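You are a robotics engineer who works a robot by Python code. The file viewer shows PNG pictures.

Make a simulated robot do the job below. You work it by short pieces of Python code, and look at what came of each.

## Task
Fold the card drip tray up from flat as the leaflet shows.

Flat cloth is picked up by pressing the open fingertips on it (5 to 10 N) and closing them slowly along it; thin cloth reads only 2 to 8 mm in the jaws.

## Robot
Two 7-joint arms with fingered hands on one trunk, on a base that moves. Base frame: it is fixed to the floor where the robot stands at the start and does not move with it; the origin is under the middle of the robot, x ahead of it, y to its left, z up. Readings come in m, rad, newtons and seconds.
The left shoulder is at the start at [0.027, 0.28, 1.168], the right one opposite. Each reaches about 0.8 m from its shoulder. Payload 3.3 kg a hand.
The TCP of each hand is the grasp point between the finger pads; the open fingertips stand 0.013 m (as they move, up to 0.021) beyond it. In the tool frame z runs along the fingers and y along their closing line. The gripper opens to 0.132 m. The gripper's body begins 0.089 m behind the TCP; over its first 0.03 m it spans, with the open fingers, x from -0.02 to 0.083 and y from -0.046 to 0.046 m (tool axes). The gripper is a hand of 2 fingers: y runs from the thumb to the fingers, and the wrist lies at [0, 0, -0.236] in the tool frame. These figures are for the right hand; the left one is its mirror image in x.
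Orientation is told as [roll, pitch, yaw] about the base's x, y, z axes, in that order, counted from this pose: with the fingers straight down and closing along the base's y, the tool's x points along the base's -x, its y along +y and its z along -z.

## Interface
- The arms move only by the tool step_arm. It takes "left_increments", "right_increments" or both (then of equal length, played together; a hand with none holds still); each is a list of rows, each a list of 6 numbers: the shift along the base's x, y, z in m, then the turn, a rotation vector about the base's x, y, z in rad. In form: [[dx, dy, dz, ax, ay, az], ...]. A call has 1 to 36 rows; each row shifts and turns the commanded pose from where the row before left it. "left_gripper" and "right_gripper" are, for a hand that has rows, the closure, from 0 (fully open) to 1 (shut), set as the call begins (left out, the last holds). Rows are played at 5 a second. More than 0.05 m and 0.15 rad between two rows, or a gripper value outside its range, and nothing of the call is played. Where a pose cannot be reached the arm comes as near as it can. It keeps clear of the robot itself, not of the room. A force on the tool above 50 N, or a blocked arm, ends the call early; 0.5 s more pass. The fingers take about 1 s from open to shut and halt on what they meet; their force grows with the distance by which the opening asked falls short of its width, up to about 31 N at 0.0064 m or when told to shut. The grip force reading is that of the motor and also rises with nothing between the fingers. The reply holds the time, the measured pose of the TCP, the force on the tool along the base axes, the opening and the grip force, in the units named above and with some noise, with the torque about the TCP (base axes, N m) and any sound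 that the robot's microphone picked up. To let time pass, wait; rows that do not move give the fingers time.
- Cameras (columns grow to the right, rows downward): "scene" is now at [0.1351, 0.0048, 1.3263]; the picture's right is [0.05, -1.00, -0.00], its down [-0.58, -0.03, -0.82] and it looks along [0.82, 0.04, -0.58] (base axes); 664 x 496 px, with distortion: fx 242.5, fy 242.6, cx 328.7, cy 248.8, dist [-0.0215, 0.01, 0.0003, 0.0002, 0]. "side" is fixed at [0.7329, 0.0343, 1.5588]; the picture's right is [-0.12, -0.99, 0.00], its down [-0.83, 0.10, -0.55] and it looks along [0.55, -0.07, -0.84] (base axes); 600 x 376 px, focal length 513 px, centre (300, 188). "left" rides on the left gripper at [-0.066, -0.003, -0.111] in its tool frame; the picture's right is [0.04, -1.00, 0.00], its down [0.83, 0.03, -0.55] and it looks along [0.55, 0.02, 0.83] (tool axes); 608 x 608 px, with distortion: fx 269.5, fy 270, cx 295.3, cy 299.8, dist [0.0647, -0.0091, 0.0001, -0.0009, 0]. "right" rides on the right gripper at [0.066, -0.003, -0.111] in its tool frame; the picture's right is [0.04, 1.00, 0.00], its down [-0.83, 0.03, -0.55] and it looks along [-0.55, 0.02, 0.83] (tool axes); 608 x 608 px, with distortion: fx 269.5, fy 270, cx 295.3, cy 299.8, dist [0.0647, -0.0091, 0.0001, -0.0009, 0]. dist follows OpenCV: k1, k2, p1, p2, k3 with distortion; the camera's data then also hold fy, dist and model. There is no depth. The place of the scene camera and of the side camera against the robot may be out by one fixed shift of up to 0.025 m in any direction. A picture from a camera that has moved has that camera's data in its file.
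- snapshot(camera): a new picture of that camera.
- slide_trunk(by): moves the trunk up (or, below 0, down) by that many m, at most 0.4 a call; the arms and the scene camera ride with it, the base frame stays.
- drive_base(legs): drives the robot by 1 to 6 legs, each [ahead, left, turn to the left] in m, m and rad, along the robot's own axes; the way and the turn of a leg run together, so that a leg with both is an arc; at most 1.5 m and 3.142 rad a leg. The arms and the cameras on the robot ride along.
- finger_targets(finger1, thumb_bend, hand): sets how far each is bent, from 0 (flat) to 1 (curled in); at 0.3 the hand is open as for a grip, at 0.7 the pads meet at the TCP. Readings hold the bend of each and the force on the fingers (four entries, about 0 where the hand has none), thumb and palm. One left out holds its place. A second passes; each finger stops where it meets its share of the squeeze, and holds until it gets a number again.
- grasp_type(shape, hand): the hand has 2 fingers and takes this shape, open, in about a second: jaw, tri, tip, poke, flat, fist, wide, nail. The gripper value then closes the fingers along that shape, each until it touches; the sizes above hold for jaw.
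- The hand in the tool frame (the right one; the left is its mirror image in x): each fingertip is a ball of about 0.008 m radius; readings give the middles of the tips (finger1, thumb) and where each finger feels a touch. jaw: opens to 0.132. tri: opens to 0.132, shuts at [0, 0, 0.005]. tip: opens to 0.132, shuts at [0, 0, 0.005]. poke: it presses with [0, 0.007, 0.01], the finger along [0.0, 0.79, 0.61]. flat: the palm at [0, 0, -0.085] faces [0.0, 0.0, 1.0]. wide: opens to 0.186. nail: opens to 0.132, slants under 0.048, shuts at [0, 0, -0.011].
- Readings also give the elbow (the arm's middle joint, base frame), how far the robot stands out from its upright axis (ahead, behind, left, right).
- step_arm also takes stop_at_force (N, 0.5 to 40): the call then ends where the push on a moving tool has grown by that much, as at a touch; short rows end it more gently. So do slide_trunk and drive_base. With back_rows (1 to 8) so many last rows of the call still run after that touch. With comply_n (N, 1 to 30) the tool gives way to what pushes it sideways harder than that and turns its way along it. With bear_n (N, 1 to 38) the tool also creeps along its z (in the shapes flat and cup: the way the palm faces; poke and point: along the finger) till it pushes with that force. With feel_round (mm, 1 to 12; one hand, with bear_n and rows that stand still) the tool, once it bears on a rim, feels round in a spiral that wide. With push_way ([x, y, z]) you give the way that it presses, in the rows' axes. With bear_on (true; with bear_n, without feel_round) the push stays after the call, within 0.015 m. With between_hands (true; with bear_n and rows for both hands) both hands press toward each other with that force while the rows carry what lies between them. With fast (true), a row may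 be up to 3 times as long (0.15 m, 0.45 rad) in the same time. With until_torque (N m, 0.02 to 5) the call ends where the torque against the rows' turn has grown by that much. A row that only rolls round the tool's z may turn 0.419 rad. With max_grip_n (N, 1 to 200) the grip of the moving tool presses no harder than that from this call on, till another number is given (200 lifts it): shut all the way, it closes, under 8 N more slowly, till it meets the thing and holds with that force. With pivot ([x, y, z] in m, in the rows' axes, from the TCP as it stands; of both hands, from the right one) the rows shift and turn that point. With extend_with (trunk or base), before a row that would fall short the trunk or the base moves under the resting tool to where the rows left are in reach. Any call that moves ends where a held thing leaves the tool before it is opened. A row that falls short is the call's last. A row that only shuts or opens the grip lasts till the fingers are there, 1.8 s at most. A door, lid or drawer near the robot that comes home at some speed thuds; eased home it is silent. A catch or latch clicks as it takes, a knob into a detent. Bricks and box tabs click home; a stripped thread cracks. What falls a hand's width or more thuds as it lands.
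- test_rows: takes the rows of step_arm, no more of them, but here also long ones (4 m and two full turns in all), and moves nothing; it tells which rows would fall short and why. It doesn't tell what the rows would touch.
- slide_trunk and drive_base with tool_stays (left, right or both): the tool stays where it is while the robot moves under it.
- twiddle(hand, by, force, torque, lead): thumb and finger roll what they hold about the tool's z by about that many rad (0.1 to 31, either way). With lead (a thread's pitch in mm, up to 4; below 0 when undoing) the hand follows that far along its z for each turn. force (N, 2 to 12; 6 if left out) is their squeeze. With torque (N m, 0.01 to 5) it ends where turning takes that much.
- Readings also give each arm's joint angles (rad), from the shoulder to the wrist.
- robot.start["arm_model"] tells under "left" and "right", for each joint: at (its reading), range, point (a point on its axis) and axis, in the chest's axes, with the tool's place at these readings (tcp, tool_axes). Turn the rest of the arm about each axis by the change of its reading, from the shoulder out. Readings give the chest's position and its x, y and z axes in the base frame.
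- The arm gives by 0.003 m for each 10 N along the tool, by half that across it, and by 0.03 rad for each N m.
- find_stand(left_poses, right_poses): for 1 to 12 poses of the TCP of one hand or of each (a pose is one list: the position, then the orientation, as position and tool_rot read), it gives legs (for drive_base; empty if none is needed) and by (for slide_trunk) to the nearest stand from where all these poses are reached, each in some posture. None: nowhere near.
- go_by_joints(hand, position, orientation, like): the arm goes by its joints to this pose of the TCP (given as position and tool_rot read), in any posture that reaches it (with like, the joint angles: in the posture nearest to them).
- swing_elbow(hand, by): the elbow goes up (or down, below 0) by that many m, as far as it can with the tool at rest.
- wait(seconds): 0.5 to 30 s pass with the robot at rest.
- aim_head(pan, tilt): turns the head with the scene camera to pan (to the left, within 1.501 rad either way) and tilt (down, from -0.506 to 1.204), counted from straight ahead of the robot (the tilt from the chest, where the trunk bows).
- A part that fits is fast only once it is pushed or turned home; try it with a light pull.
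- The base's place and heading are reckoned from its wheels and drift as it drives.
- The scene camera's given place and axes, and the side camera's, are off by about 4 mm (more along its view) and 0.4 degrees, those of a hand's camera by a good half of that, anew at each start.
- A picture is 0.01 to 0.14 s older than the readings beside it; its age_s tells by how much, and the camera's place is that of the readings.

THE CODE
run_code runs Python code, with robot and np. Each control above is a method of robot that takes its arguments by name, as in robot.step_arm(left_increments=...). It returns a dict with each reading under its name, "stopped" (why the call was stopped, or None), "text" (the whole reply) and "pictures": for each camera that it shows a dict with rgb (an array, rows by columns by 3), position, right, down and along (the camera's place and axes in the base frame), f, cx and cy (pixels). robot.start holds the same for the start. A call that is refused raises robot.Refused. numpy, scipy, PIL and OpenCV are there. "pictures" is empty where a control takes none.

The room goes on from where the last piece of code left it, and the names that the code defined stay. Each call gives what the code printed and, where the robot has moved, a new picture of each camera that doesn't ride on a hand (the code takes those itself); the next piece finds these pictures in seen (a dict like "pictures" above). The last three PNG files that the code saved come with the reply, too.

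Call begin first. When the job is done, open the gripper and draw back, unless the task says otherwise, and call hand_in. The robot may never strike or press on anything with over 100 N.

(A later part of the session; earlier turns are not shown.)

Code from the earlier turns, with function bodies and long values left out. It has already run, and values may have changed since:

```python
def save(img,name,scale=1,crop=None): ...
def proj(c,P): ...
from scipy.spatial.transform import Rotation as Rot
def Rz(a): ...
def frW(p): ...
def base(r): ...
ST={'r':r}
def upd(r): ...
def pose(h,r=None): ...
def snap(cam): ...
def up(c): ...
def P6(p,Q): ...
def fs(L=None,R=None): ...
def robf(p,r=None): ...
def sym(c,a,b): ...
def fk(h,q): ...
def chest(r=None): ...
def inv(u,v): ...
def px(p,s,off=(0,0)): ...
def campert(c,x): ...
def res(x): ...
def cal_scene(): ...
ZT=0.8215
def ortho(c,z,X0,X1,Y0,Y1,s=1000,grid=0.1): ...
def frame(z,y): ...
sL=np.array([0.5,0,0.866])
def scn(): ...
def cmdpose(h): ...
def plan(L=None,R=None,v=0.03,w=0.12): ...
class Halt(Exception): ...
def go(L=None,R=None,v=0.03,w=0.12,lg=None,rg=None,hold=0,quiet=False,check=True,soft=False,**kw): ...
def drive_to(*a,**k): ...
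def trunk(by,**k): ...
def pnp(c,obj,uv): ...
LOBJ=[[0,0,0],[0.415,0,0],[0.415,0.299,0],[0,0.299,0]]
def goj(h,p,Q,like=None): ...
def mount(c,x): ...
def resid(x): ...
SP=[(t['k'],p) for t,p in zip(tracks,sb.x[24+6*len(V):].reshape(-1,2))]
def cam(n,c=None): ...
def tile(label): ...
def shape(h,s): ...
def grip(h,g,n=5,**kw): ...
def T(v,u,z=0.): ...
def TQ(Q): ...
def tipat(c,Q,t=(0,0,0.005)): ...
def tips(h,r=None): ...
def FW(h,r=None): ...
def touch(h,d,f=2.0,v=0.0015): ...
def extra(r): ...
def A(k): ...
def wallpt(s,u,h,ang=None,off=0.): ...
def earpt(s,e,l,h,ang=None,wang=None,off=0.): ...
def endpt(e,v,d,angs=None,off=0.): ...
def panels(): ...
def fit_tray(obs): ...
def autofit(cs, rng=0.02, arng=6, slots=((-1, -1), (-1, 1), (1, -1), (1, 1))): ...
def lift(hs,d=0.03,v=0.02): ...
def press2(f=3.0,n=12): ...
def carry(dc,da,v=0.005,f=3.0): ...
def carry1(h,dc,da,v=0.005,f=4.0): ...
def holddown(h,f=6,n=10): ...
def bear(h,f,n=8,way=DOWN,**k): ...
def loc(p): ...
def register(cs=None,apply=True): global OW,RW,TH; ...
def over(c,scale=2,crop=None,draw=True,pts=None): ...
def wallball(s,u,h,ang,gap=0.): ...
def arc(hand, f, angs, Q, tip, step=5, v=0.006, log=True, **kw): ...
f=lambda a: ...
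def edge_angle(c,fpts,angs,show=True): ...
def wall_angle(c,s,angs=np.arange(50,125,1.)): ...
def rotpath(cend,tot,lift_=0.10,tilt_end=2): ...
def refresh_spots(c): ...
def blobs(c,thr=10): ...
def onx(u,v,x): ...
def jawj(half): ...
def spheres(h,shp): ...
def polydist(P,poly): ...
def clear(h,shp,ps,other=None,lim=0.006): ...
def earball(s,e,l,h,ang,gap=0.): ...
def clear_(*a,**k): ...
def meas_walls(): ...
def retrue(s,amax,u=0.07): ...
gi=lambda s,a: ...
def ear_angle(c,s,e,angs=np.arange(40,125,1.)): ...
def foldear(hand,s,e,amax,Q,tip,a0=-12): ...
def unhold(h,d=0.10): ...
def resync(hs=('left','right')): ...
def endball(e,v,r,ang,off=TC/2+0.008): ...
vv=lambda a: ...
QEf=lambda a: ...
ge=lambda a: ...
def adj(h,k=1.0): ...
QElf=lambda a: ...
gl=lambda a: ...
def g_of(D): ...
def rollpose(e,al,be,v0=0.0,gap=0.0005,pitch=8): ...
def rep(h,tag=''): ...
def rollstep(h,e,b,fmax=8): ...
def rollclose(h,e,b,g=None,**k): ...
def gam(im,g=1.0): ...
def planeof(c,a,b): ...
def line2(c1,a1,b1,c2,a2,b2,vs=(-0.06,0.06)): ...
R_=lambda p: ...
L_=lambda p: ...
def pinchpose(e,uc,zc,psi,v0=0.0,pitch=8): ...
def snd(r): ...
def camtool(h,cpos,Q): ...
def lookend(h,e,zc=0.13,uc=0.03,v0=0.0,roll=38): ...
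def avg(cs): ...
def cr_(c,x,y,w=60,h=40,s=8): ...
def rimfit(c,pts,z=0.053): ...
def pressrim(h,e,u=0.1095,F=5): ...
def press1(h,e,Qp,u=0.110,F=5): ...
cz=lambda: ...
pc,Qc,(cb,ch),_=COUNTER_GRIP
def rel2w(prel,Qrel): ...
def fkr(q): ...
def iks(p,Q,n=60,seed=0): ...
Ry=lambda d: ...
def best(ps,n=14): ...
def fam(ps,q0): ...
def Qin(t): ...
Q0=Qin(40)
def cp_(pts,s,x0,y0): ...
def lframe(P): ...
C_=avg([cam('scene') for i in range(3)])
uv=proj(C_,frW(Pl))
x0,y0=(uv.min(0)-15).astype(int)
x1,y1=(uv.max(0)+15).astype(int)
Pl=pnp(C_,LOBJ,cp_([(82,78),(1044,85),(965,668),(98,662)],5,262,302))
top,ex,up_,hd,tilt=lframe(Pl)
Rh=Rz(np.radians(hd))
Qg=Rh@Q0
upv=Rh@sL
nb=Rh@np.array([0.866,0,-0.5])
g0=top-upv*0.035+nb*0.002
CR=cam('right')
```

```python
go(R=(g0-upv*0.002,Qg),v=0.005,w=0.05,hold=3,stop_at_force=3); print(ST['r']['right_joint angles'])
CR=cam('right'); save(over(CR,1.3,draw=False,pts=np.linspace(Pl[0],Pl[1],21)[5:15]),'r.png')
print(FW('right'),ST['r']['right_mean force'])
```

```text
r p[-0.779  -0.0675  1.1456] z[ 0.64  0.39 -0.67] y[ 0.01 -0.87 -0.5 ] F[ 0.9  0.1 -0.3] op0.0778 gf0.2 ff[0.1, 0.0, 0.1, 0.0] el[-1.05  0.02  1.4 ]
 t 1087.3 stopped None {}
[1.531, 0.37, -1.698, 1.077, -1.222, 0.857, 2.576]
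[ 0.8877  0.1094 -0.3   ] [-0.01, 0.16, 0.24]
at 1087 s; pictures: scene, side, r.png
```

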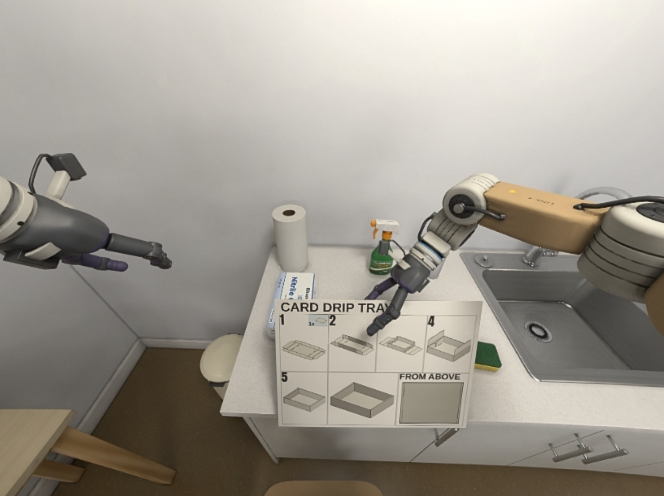

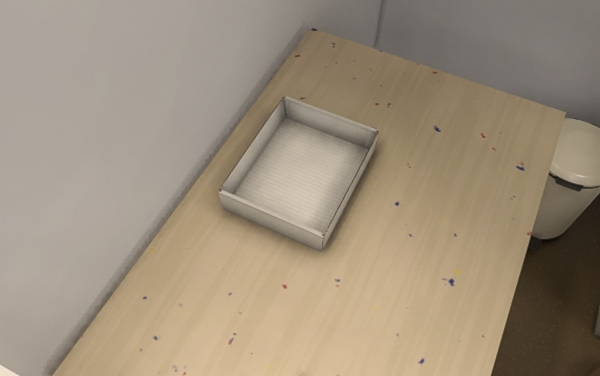

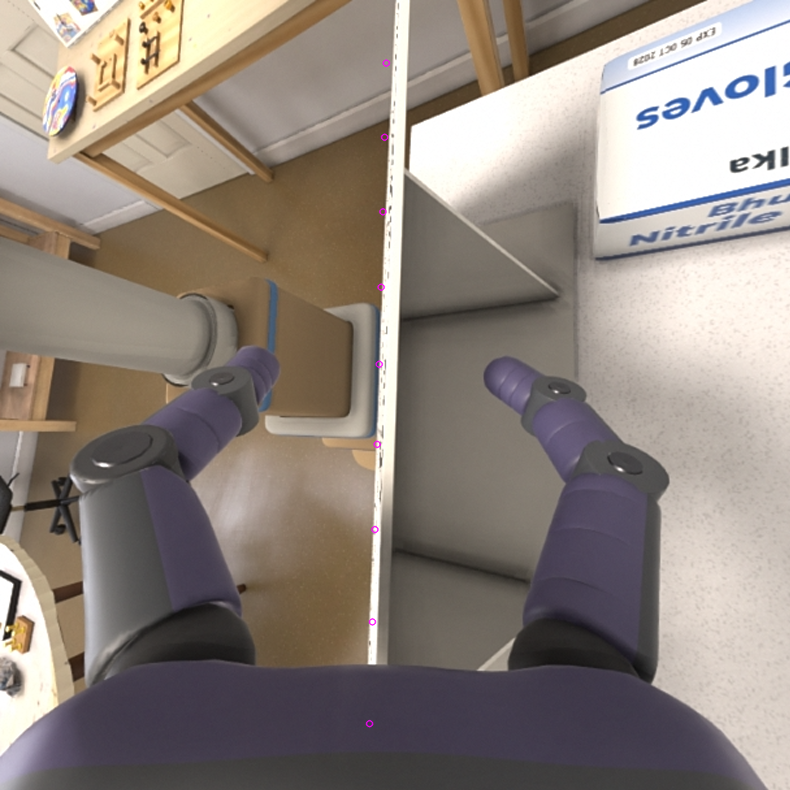

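```python
go(R=(cmdpose('right')[0]+nb*0.0015,None),rg=0.8,v=0.001,hold=4,quiet=True,check=False)
r=go(R=(None,None),rg=1.0,hold=6,check=False,max_grip_n=200,soft=True); print(r['right_mean force'])
GRIP2=(pose('right'),Pl.copy())
p,Q=cmdpose('right')
r=go(R=(p+[0,0,0.02],Rh@Ry(6)@Rh.T@Q),v=0.002,w=0.03,hold=5,soft=True); print(r['right_mean force'],r['right_moment'])
CR=cam('right'); save(over(CR,1.3,draw=False),'r.png')
```

```text
r p[-0.7785 -0.0709  1.1449] z[ 0.64  0.39 -0.67] y[ 0.01 -0.87 -0.5 ] F[-0.2  0.7 -0.7] op0.0 gf30.7 ff[28.8, 0.0, 28.8, 0.1] el[-1.04  0.02  1.4 ]
 t 1092.8 stopped None {'right_touch': [[-0.0001, 0.0021, 0.0054], [-0.0003, -0.0015, 0.0036]]}
[-0.02, 0.39, 0.1]
 r p[-0.7807 -0.0713  1.1654] z[ 0.64  0.45 -0.62] y[ 0.01 -0.81 -0.58] F[-0.2  0.2 -2.4] op0.0 gf30.9 ff[30.9, 0.1, 29.7, 0.0] el[-1.02  0.01  1.42]
 t 1096.8 stopped None {'right_touch': [[-0.0012, 0.0023, 0.005], [0.0006, -0.0012, 0.0036]]}
[-0.32, 0.03, -2.7] [-0.02, -0.12, 0.0]
at 1097 s; pictures: scene, side, r.png
```

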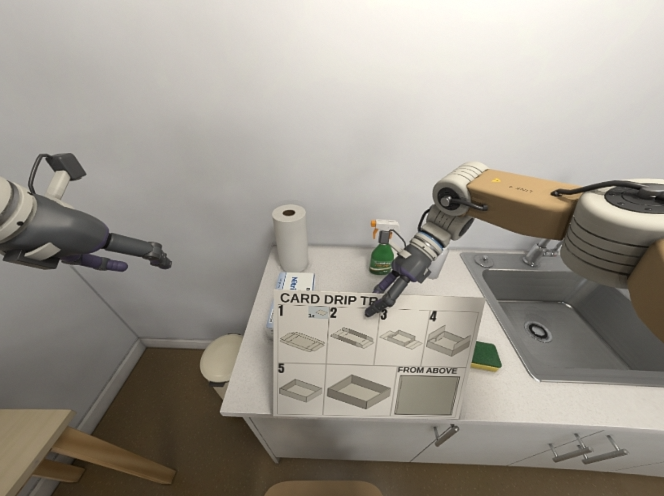

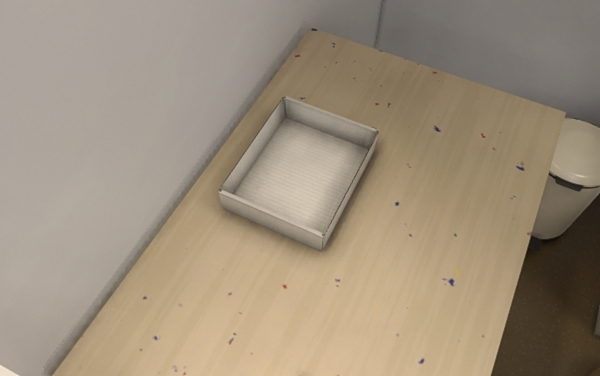

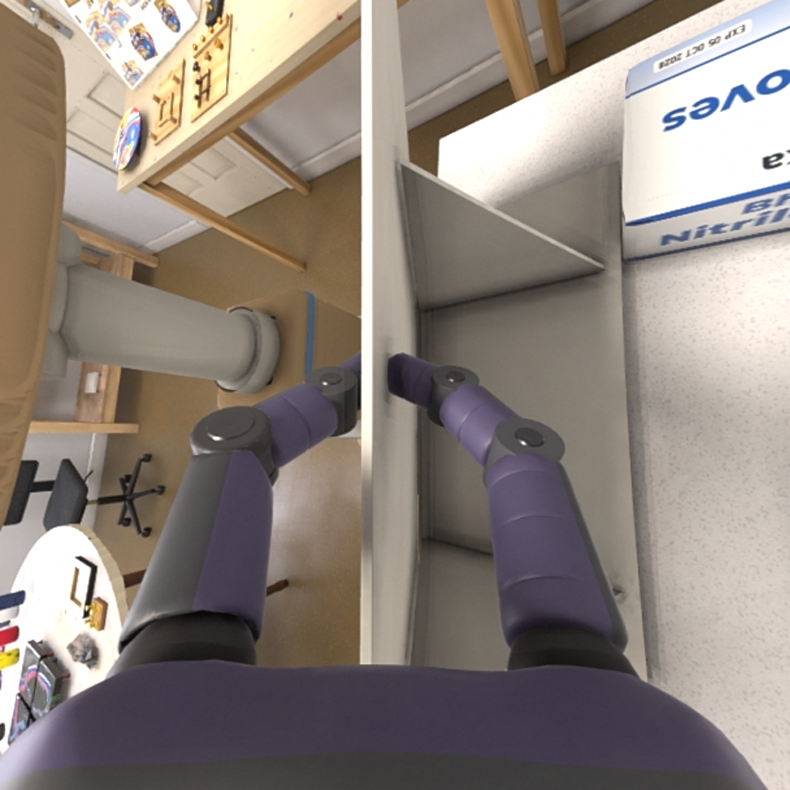

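```python
p,Q=cmdpose('right')
r=go(R=(p+[0,0.012,0.012],Rh@Ry(4)@Rh.T@Q),v=0.002,w=0.02,hold=4,soft=True); print(r['right_mean force'],r['right_joint angles'])
r=trunk(0.04); print(cz(),pose('right')[0],FW('right'))
drive_to(-0.685,0.50,np.radians(-89.6))
print(FW('right'),ST['r']['right_opening'],ST['r']['right_finger forces'])
CR=cam('right'); save(over(CR,1.3,draw=False),'r.png')
```

```text
r p[-0.7785 -0.059   1.1768] z[ 0.64  0.5  -0.59] y[ 0.01 -0.77 -0.64] F[ 0.2 -0.5 -2.6] op0.0 gf30.7 ff[31.5, 0.0, 30.2, 0.1] el[-1.02  0.01  1.43]
 t 1099.4 stopped None {'right_touch': [[-0.0009, 0.0014, 0.0057], [0.0014, -0.0011, 0.0026]]}
[-0.28, -0.14, -2.75] [1.634, 0.255, -1.923, 0.923, -1.253, 1.189, 2.58]
1.4562 [-0.7794 -0.0586  1.2168] [ 0.3326 -0.1392 -2.8   ]
base (array([-0.683 ,  0.5033]), np.float64(-1.552519991652542)) None
[ 0.971   0.1647 -3.5   ] 0.0 [31.3, 0.0, 0.0, 0.1, 30.1, 0.0]
at 1105 s; pictures: scene, side, r.png
```

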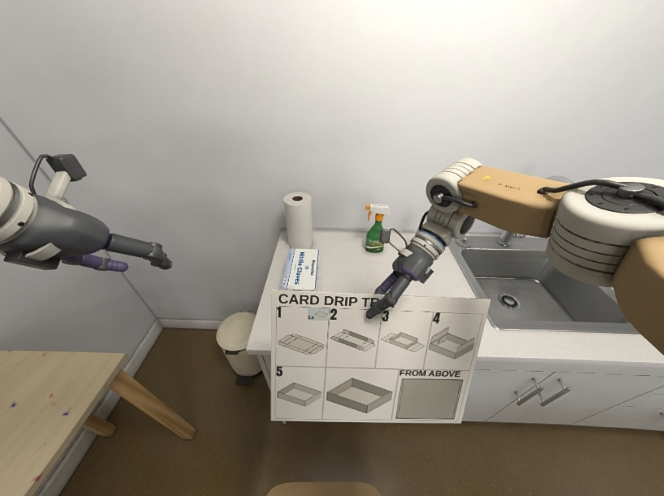

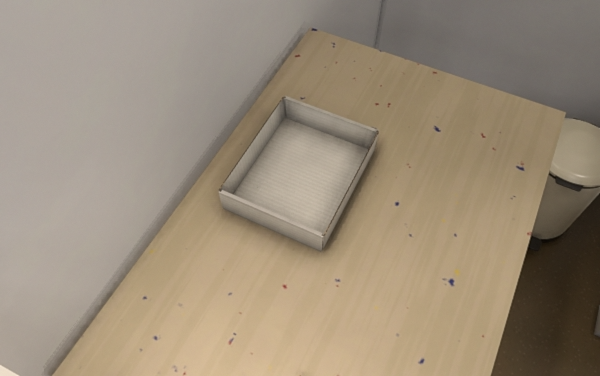

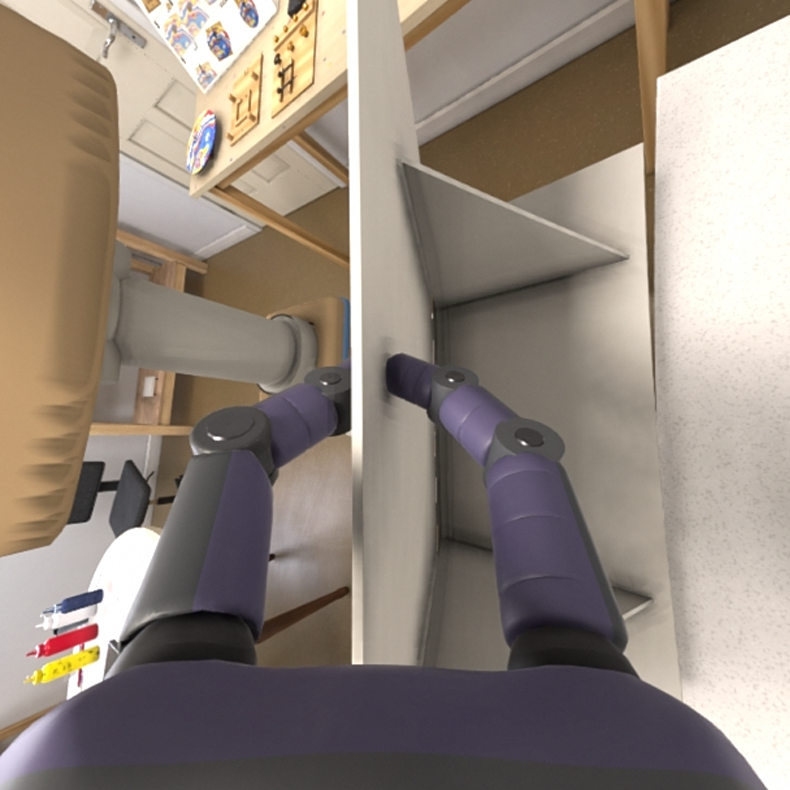

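```python
drive_to(-0.68,0.66,np.radians(-89.6)); print(FW('right'))
drive_to(-0.68,0.66,0); print(FW('right'))
r=trunk(-0.09); print(cz(),pose('right')[0],FW('right'))
drive_to(-0.50,0.56,0); print(FW('right'),ST['r']['right_finger forces'])
C_=avg([cam('scene') for i in range(3)])
save(over(C_,4,crop=(250,260,510,450),draw=False),'c.png')
```

```text
base (array([-0.6795,  0.6657]), np.float64(-1.5625199916525419)) None
[ 0.1119  0.5545 -3.1   ]
base (array([-0.6795,  0.6561]), np.float64(-0.07251999165254197)) None
[-0.3885 -0.138  -3.    ]
1.3668 [-0.2998  0.5357  1.1266] [-0.0292 -0.8597 -2.2   ]
base (array([-0.5071,  0.5631]), np.float64(0.002480008347457985)) None
[-0.8597  0.0292 -3.2   ] [30.9, 0.1, 0.0, 0.1, 29.6, 0.0]
at 1120 s; pictures: scene, side, c.png
```

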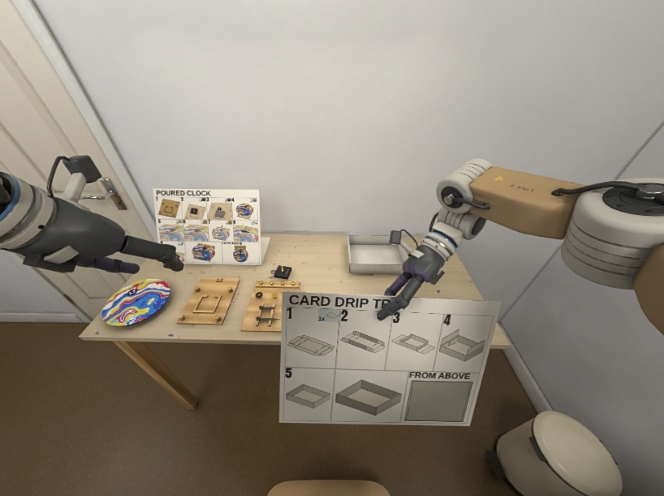

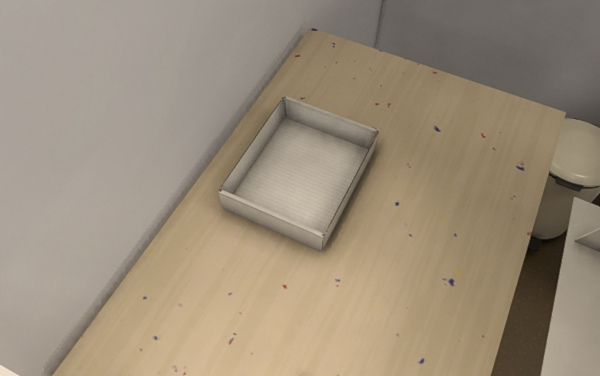

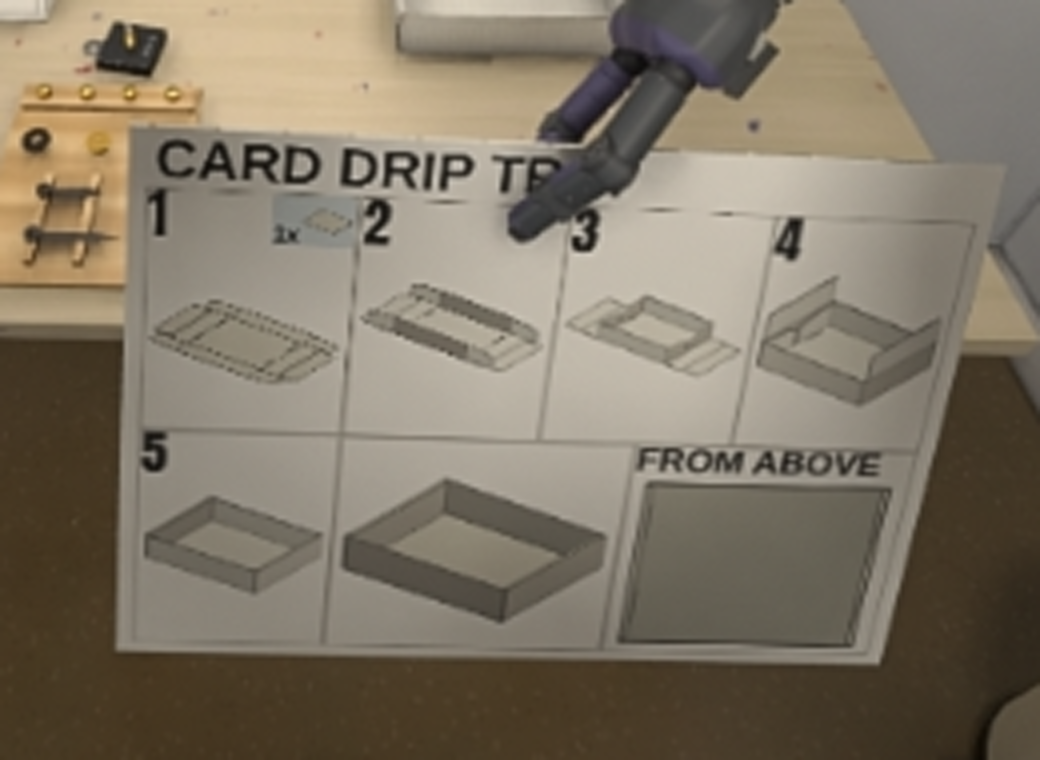

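```python
register()
Pl=pnp(C_,LOBJ,cp_([(130,126),(1006,166),(880,664),(116,651)],4,250,260)); print(Pl.round(4))
top,ex,up_,hd,tilt=lframe(Pl); print(top,ex,up_,hd,tilt)
print(pose('right')[0],base(ST['r']))
rim=np.array([T(v,u,z) for v,u,z in [(-0.092,0.115,0),(-0.092,0.115,0.052),(0.092,0.115,0.052)]])
save(over(C_,5,crop=(230,215,480,320),draw=False,pts=np.vstack([rim]+[np.r_[p,ZT][None] for k,p in SP])),'c.png')
```

```text
register failed 1
err [-0.2 -0.2  0.1 -0.1 -0.4  0.2  0.5  0.1]
[[-0.106   0.6556  1.1747]
 [-0.1043  0.2416  1.1451]
 [-0.239   0.2602  0.8788]
 [-0.2407  0.6741  0.9084]]
[-0.1051  0.4486  1.1599] [-0.0041  0.9974  0.0714] [ 0.4506 -0.0619  0.8906] 0.23513312947054033 27.051588315490292
[-0.1156  0.4702  1.128 ] (array([-0.5073,  0.5632]), np.float64(0.002480008347457985))
at 1120 s; pictures: c.png
```

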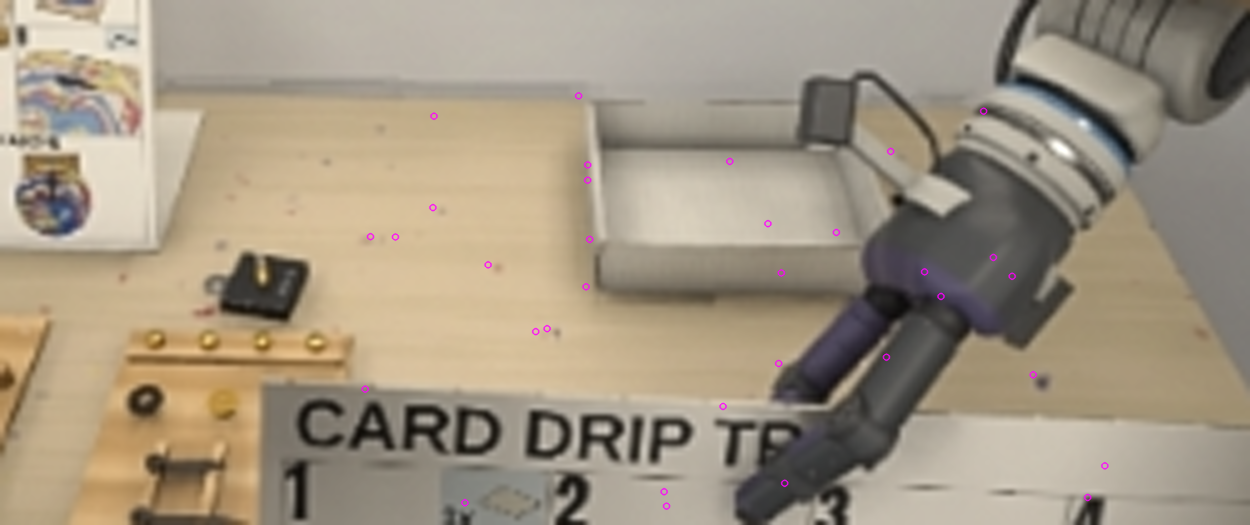

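```python
Rx=lambda d: Rot.from_euler('x',d,degrees=True).as_matrix()
p,Q=cmdpose('right')
r=go(R=(p+[0,0,0.0],Ry(2)@Rx(-4.5)@Q),v=0.002,w=0.015,hold=3,soft=True); print(r['right_joint angles'])
drive_to(-0.25,0.535,0); print(FW('right'),ST['r']['right_finger forces'],pose('right')[0])
C_=avg([cam('scene') for i in range(2)]); S_=avg([cam('side') for i in range(2)])
save(over(C_,4,crop=(250,260,510,450),draw=False),'c.png'); save(over(S_,2.5,crop=(250,0,600,376),draw=False),'s.png')
```

```text
r p[-0.1155  0.472   1.1274] z[-0.51  0.59 -0.62] y[ 0.75 -0.05 -0.67] F[-1.  -0.3 -3.1] op0.0 gf31.0 ff[30.9, 0.1, 29.8, 0.0] el[-0.19  0.26  1.38]
 t 1121.5 stopped None {'right_touch': [[-0.0008, 0.0025, 0.0054], [-0.0004, -0.0012, 0.003]]}
[1.688, 0.169, -2.056, 0.855, -1.269, 1.29, 2.595]
base (array([-0.2505,  0.5396]), np.float64(0.00048000834745798304)) None
[ 0.2505  0.5265 -3.3   ] [30.9, 0.0, 0.0, 0.1, 29.8, 0.1] [0.1384 0.4449 1.1292]
at 1125 s; pictures: scene, side, c.png, s.png
```

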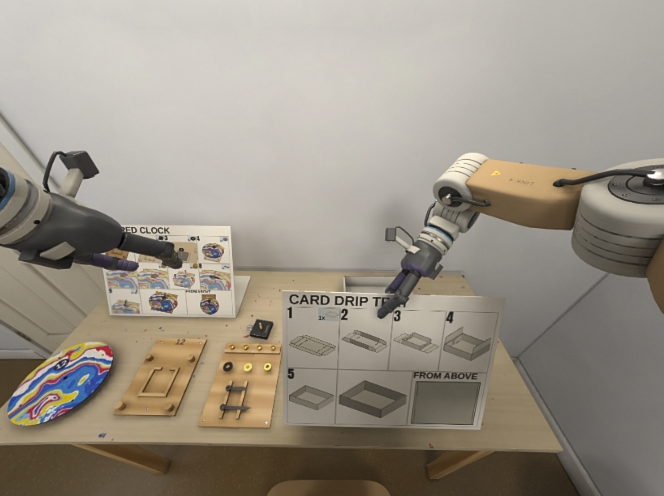

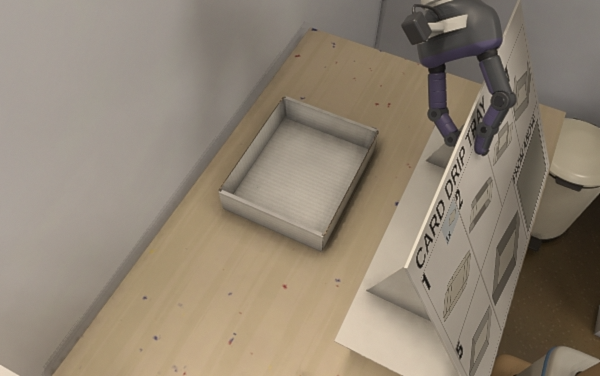

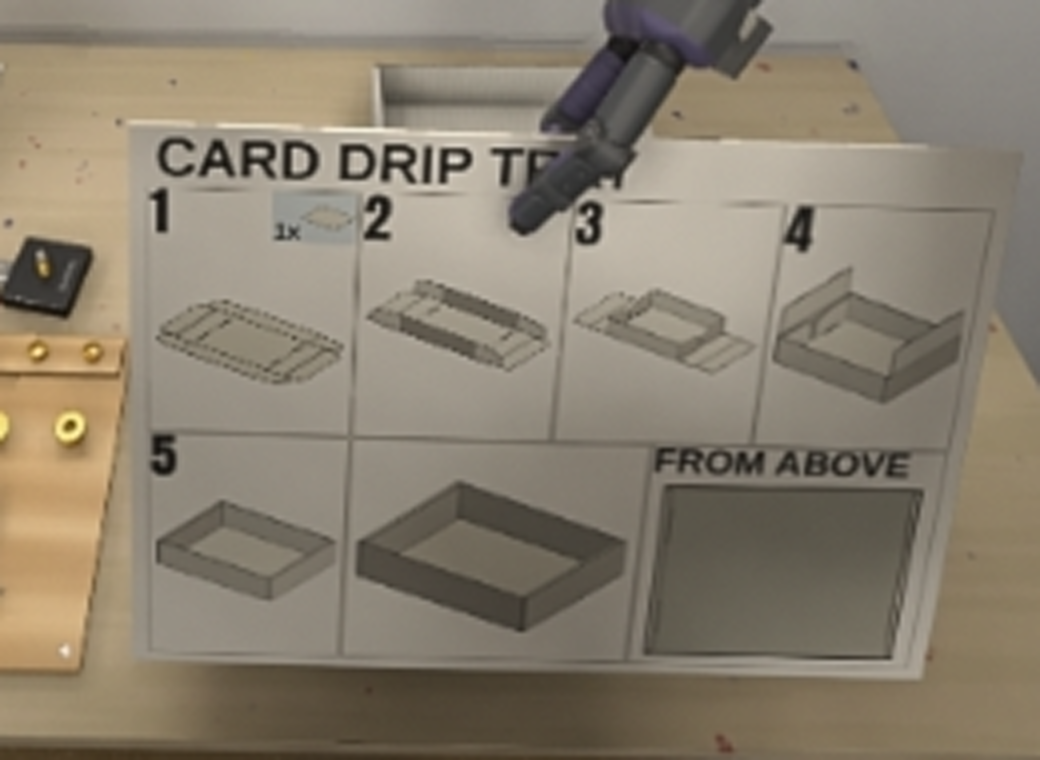

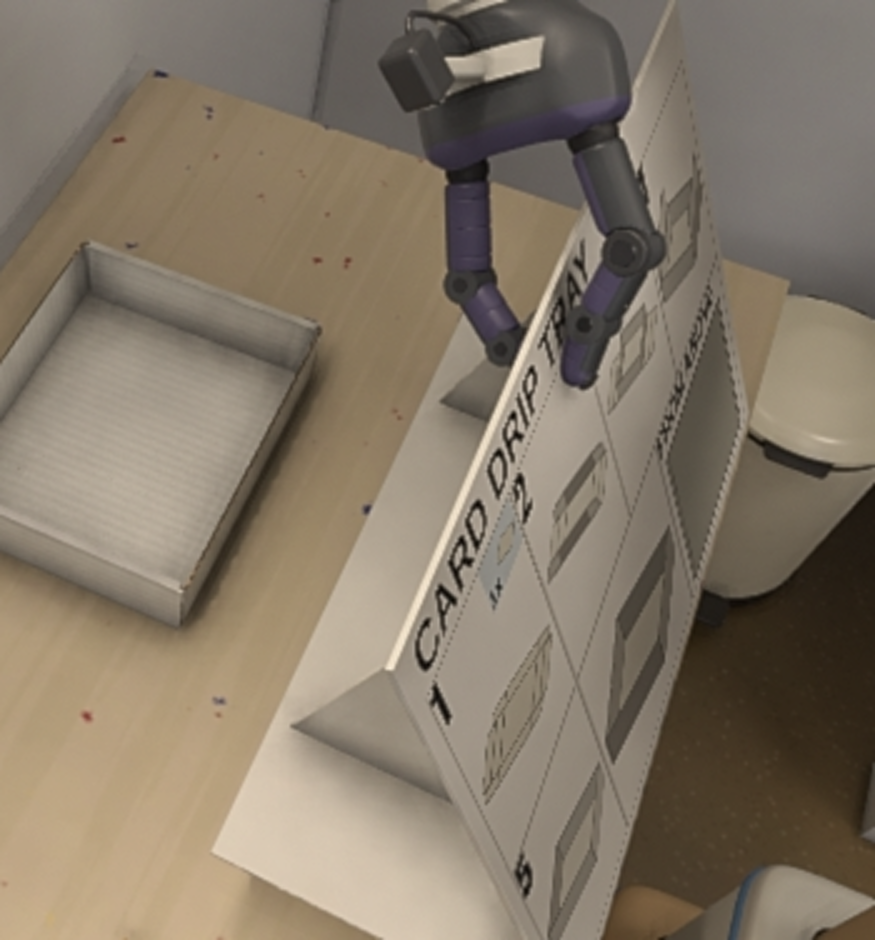

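```python
register([C_])
Pl=pnp(C_,LOBJ,cp_([(128,121),(1022,153),(921,680),(134,661)],4,250,260)); print(Pl.round(4))
top,ex,up_,hd,tilt=lframe(Pl); print(top,ex,up_,hd,tilt)
S_=cam('side',S_)
print('side-predicted TL',proj(S_,frW(Pl)).round(1),'seen TL',cp_([(394,672)],2.5,250,0),'TR',cp_([(677,0)],2.5,250,0))
s0=robot.start['pictures']['side']
save(over(cam('side',s0),2.5,crop=(250,0,600,376),draw=False),'s0.png')
```

```text
register failed 1
err [ 0.2  0.5  0.2 -0.7 -0.4  0.4 -0.2 -0.2]
[[0.1544 0.6303 1.1647]
 [0.1468 0.2155 1.1549]
 [0.0028 0.2244 0.893 ]
 [0.0104 0.6392 0.9028]]
[0.1506 0.4229 1.1598] [0.0182 0.9996 0.0238] [ 0.4815 -0.0297  0.8759] -1.043160102411548 28.84478908866176
side-predicted TL [[410.2 260. ]
 [524.   -2.5]
 [552.2 164.7]
 [481.2 407.8]] seen TL [(407.3, 268.5)] TR [(520.5, -0.3)]
at 1125 s; pictures: s0.png
```

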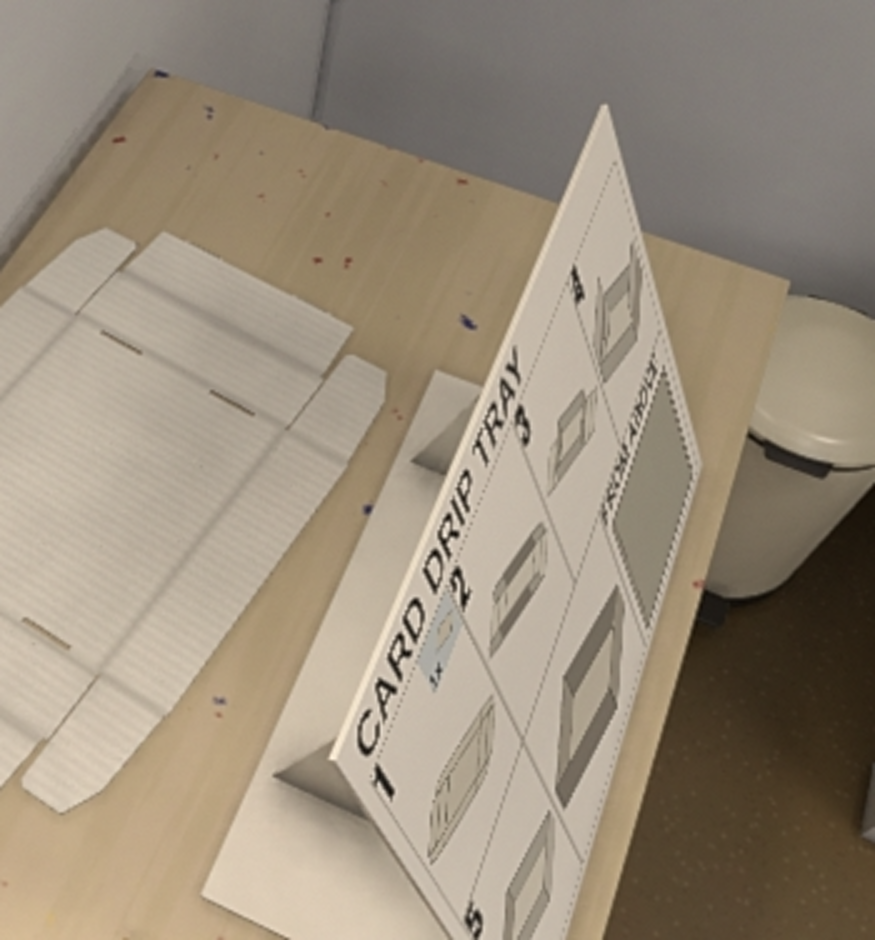

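```python
p,Q=cmdpose('right')
r=go(R=(p+[0.007,0.003,0.0],Rz(np.radians(1))@Rx(-1.5)@Ry(0.5)@Q),v=0.002,w=0.01,hold=2,soft=True)
r=trunk(-0.052,stop_at_force=4); print(cz(),pose('right')[0],FW('right'),r['stopped'])
S_=avg([cam('side') for i in range(2)]); C_=avg([cam('scene') for i in range(2)])
bl=dict(S_); bl['rgb']=(0.5*S_['rgb']+0.5*s0['rgb']).astype(np.uint8)
save(over(bl,2.5,crop=(250,0,600,376),draw=False),'s.png'); save(over(C_,4,crop=(250,260,510,450),draw=False),'c.png')
```

```text
r p[0.1433 0.4466 1.1278] z[-0.53  0.57 -0.63] y[ 0.74 -0.05 -0.67] F[ 0.2  0.2 -2.8] op0.0 gf31.7 ff[31.1, 0.1, 29.7, 0.0] el[0.06 0.25 1.39]
 t 1126.5 stopped None {'right_touch': [[-0.0007, 0.003, 0.0045], [0.0013, -0.0013, 0.0028]]}
1.3111 [0.1448 0.4469 1.0772] [ 0.2219  0.0274 -2.3   ] None
at 1131 s; pictures: scene, side, s.png, c.png
```

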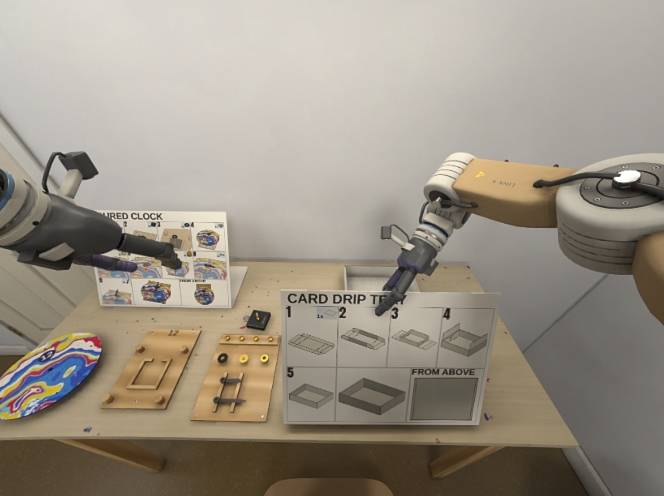

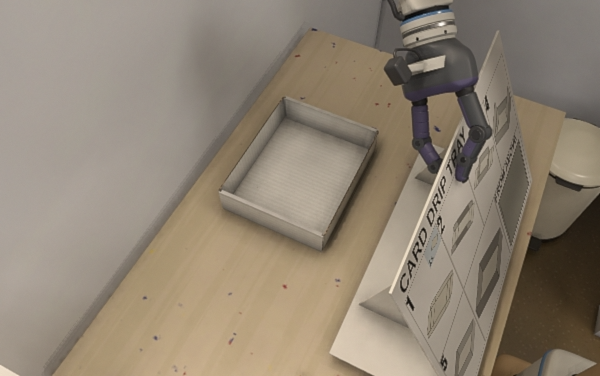

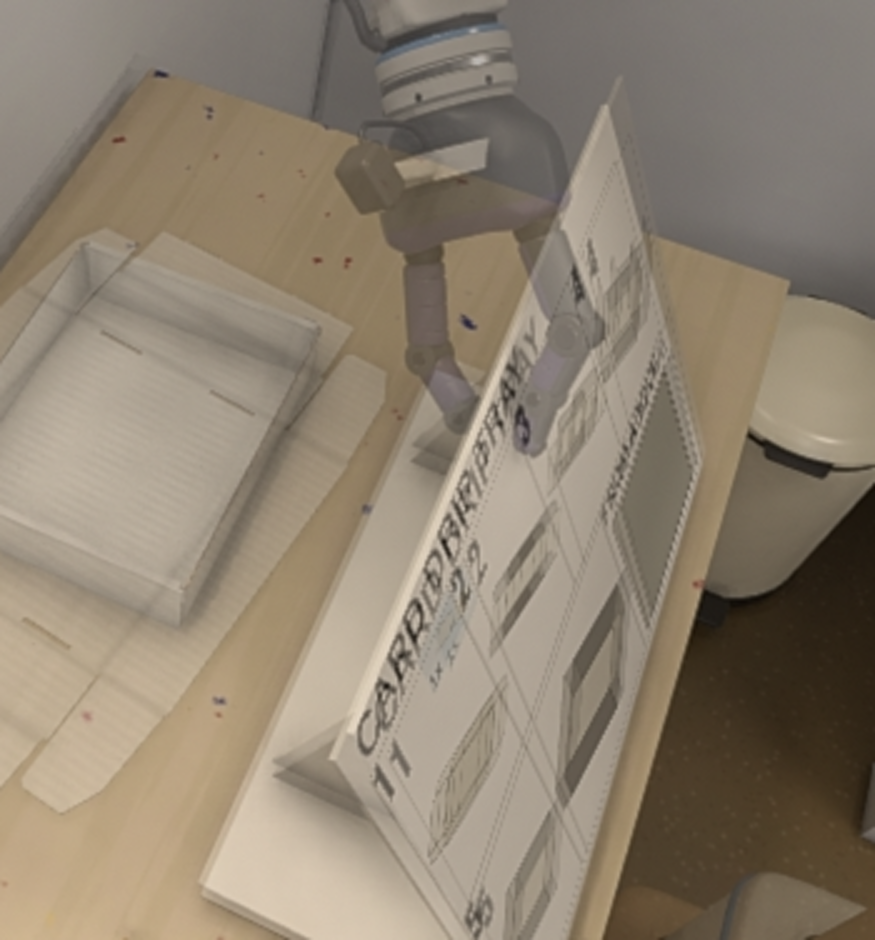

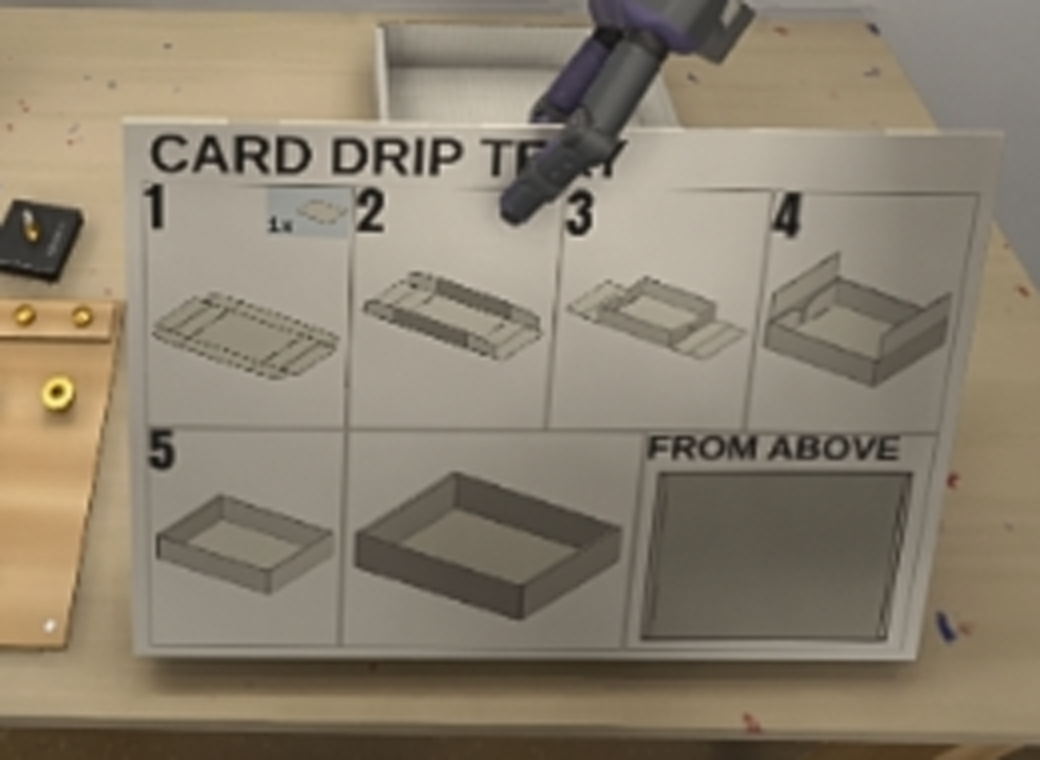

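```python
p,Q=cmdpose('right')
r=go(R=(p+[0,0,-0.012],None),v=0.002,hold=3,soft=True,stop_at_force=3,quiet=True); print(pose('right')[0],r.get('right_mean force'))
for i in range(12):
    r=go(R=(cmdpose('right')[0]+[0,0,-0.0015],None),v=0.0015,hold=4,soft=True,quiet=True,check=False); f=r.get('right_mean force',r['right_wrist_force']); print(pose('right')[0],f)
    if f[2]>-0.2: break
S_=avg([cam('side') for i in range(2)])
bl=dict(S_); bl['rgb']=(0.5*S_['rgb']+0.5*s0['rgb']).astype(np.uint8)
save(over(bl,2.5,crop=(250,0,600,376),draw=False),'s.png')
```

```text
[0.1438 0.4476 1.0654] [-0.16, -0.18, -2.9]
[0.1456 0.4471 1.0633] [-0.08, 0.02, -2.69]
[0.1451 0.4474 1.0612] [0.21, -0.4, -2.83]
[0.1452 0.4469 1.0608] [-0.23, 0.17, -2.74]
[0.1465 0.4472 1.0588] [-0.14, 0.09, -2.49]
[0.1461 0.4474 1.0569] [0.0, 0.02, -2.19]
[0.1459 0.4468 1.054 ] [0.11, 0.39, -0.47]
[0.1461 0.4472 1.0539] [0.25, 0.31, 1.4]
at 1143 s; pictures: scene, side, s.png
```

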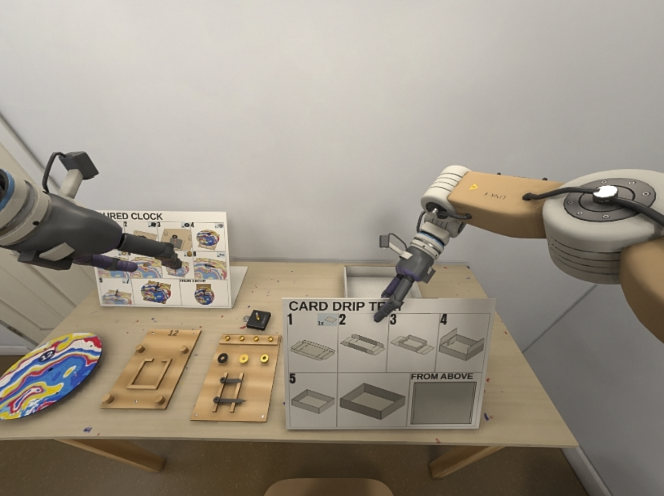

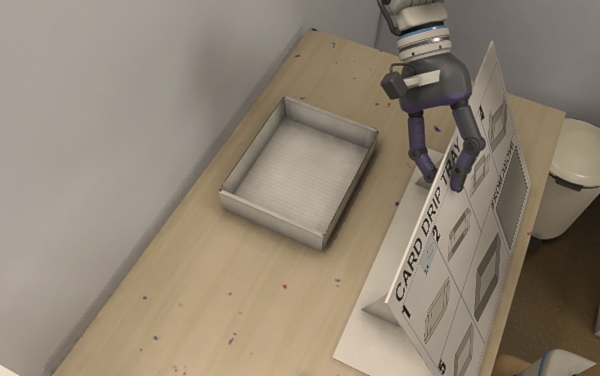

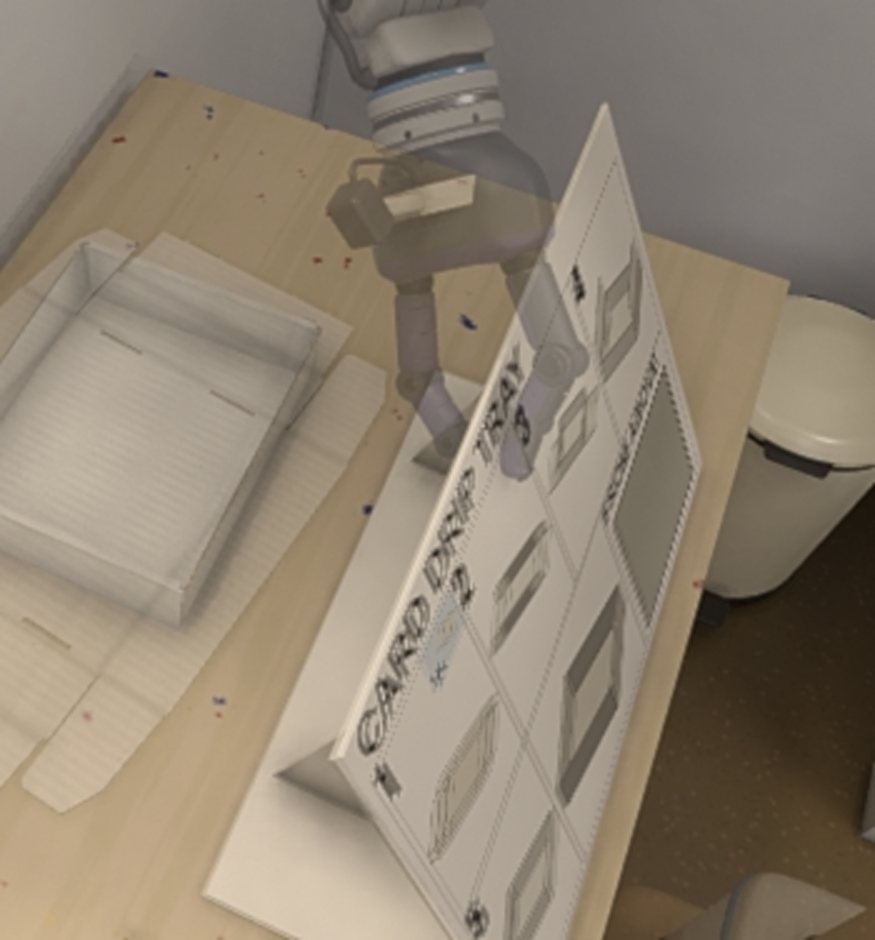

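```python
r=go(R=(None,None),rg=0.85,hold=5,check=False,soft=True)
r=go(R=(None,None),rg=0.4,hold=5,check=False,soft=True)
p,Q=cmdpose('right')
r=go(R=[(p+sL*0.065,Ry(-12)@Q)],v=0.005,w=0.03,hold=2,stop_at_force=3); print(r['right_joint angles'],tips('right').round(3))
r=trunk(0.06); print(cz(),tips('right').round(3),pose('left')[0])
```

```text
r p[0.146  0.4471 1.0544] z[-0.53  0.57 -0.63] y[ 0.74 -0.05 -0.67] F[0.3 0.2 0. ] op0.0205 gf0.1 ff[0.0, 0.0, 0.1, 0.0] el[0.06 0.26 1.32]
 t 1145.3 stopped None {}
 r p[0.146  0.4471 1.0544] z[-0.53  0.57 -0.63] y[ 0.74 -0.05 -0.67] F[-0.3  0.1  0.5] op0.078 gf0.0 ff[0.0, 0.0, 0.1, 0.0] el[0.06 0.26 1.32]
 t 1147.3 stopped None {}
 r p[0.1785 0.4482 1.1097] z[-0.39  0.57 -0.73] y[ 0.86 -0.06 -0.5 ] F[-0.4  0.6  0.5] op0.078 gf0.2 ff[0.0, 0.0, 0.0, 0.0] el[0.06 0.25 1.36]
 t 1150.5 stopped None {}
[1.799, 0.124, -2.061, 0.784, -1.281, 1.236, 2.536] [[0.217 0.449 1.083]
 [0.135 0.453 1.13 ]]
1.3715 [[0.217 0.448 1.143]
 [0.135 0.452 1.191]] [0.1183 0.8048 1.2764]
at 1153 s; pictures: scene, side
```

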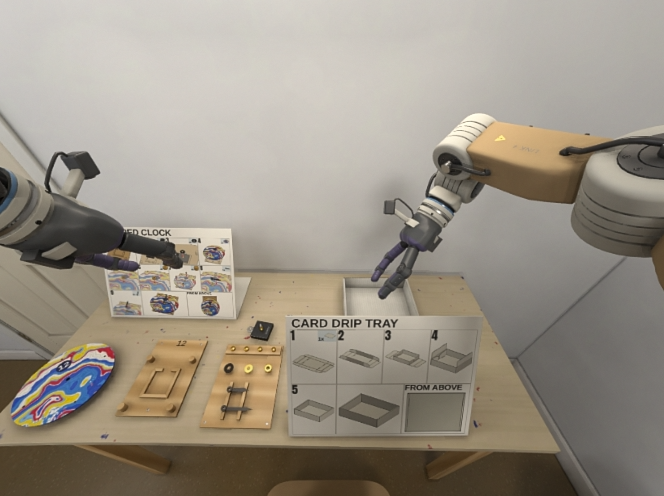

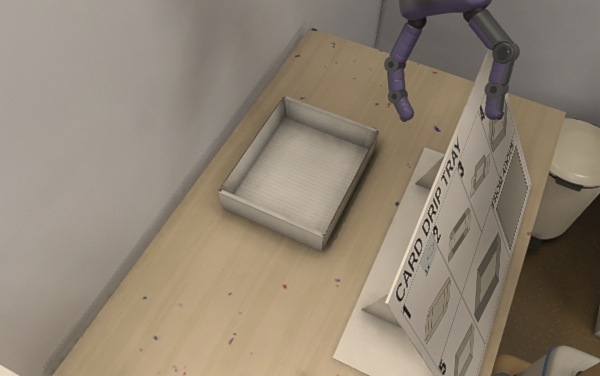

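```python
drive_to(-0.60,0.56,0)
r=go(L=(None,None),R=(None,None),lg=0.0,rg=0.0,hold=5,check=False,soft=True)
r=upd(robot.wait(seconds=5)); extra(r)
S_=avg([cam('side') for i in range(4)]); C_=avg([cam('scene') for i in range(3)])
save(np.vstack([over(cam('side',s0),1.8,draw=False),over(S_,1.8,draw=False)]),'s.png')
save(over(S_,5,crop=(205,80,395,265),draw=False),'t.png')
c0=robot.start['pictures']['scene']
save(np.hstack([c0['rgb'],C_['rgb']]),'c.png',1.4)
```

```text
base (array([-0.5985,  0.5639]), np.float64(0.00048000834745798304)) None
 l p[-0.2293  0.8251  1.276 ] z[ 0.5  -0.08 -0.86] y[ 0.    1.   -0.09] F[ 0.8 -0.2  0.4] op0.1311 gf0.1 ff[0.0, 0.1, 0.0, 0.1] el[-0.43  1.04  1.52]
 r p[-0.1678  0.4686  1.1692] z[-0.39  0.57 -0.72] y[ 0.86 -0.05 -0.5 ] F[-0.2 -0.2 -0.4] op0.1308 gf0.1 ff[0.1, 0.0, 0.0, 0.0] el[-0.29  0.28  1.42]
 t 1159.5 stopped None {}
at 1164 s; pictures: scene, side, s.png, t.png, c.png
```

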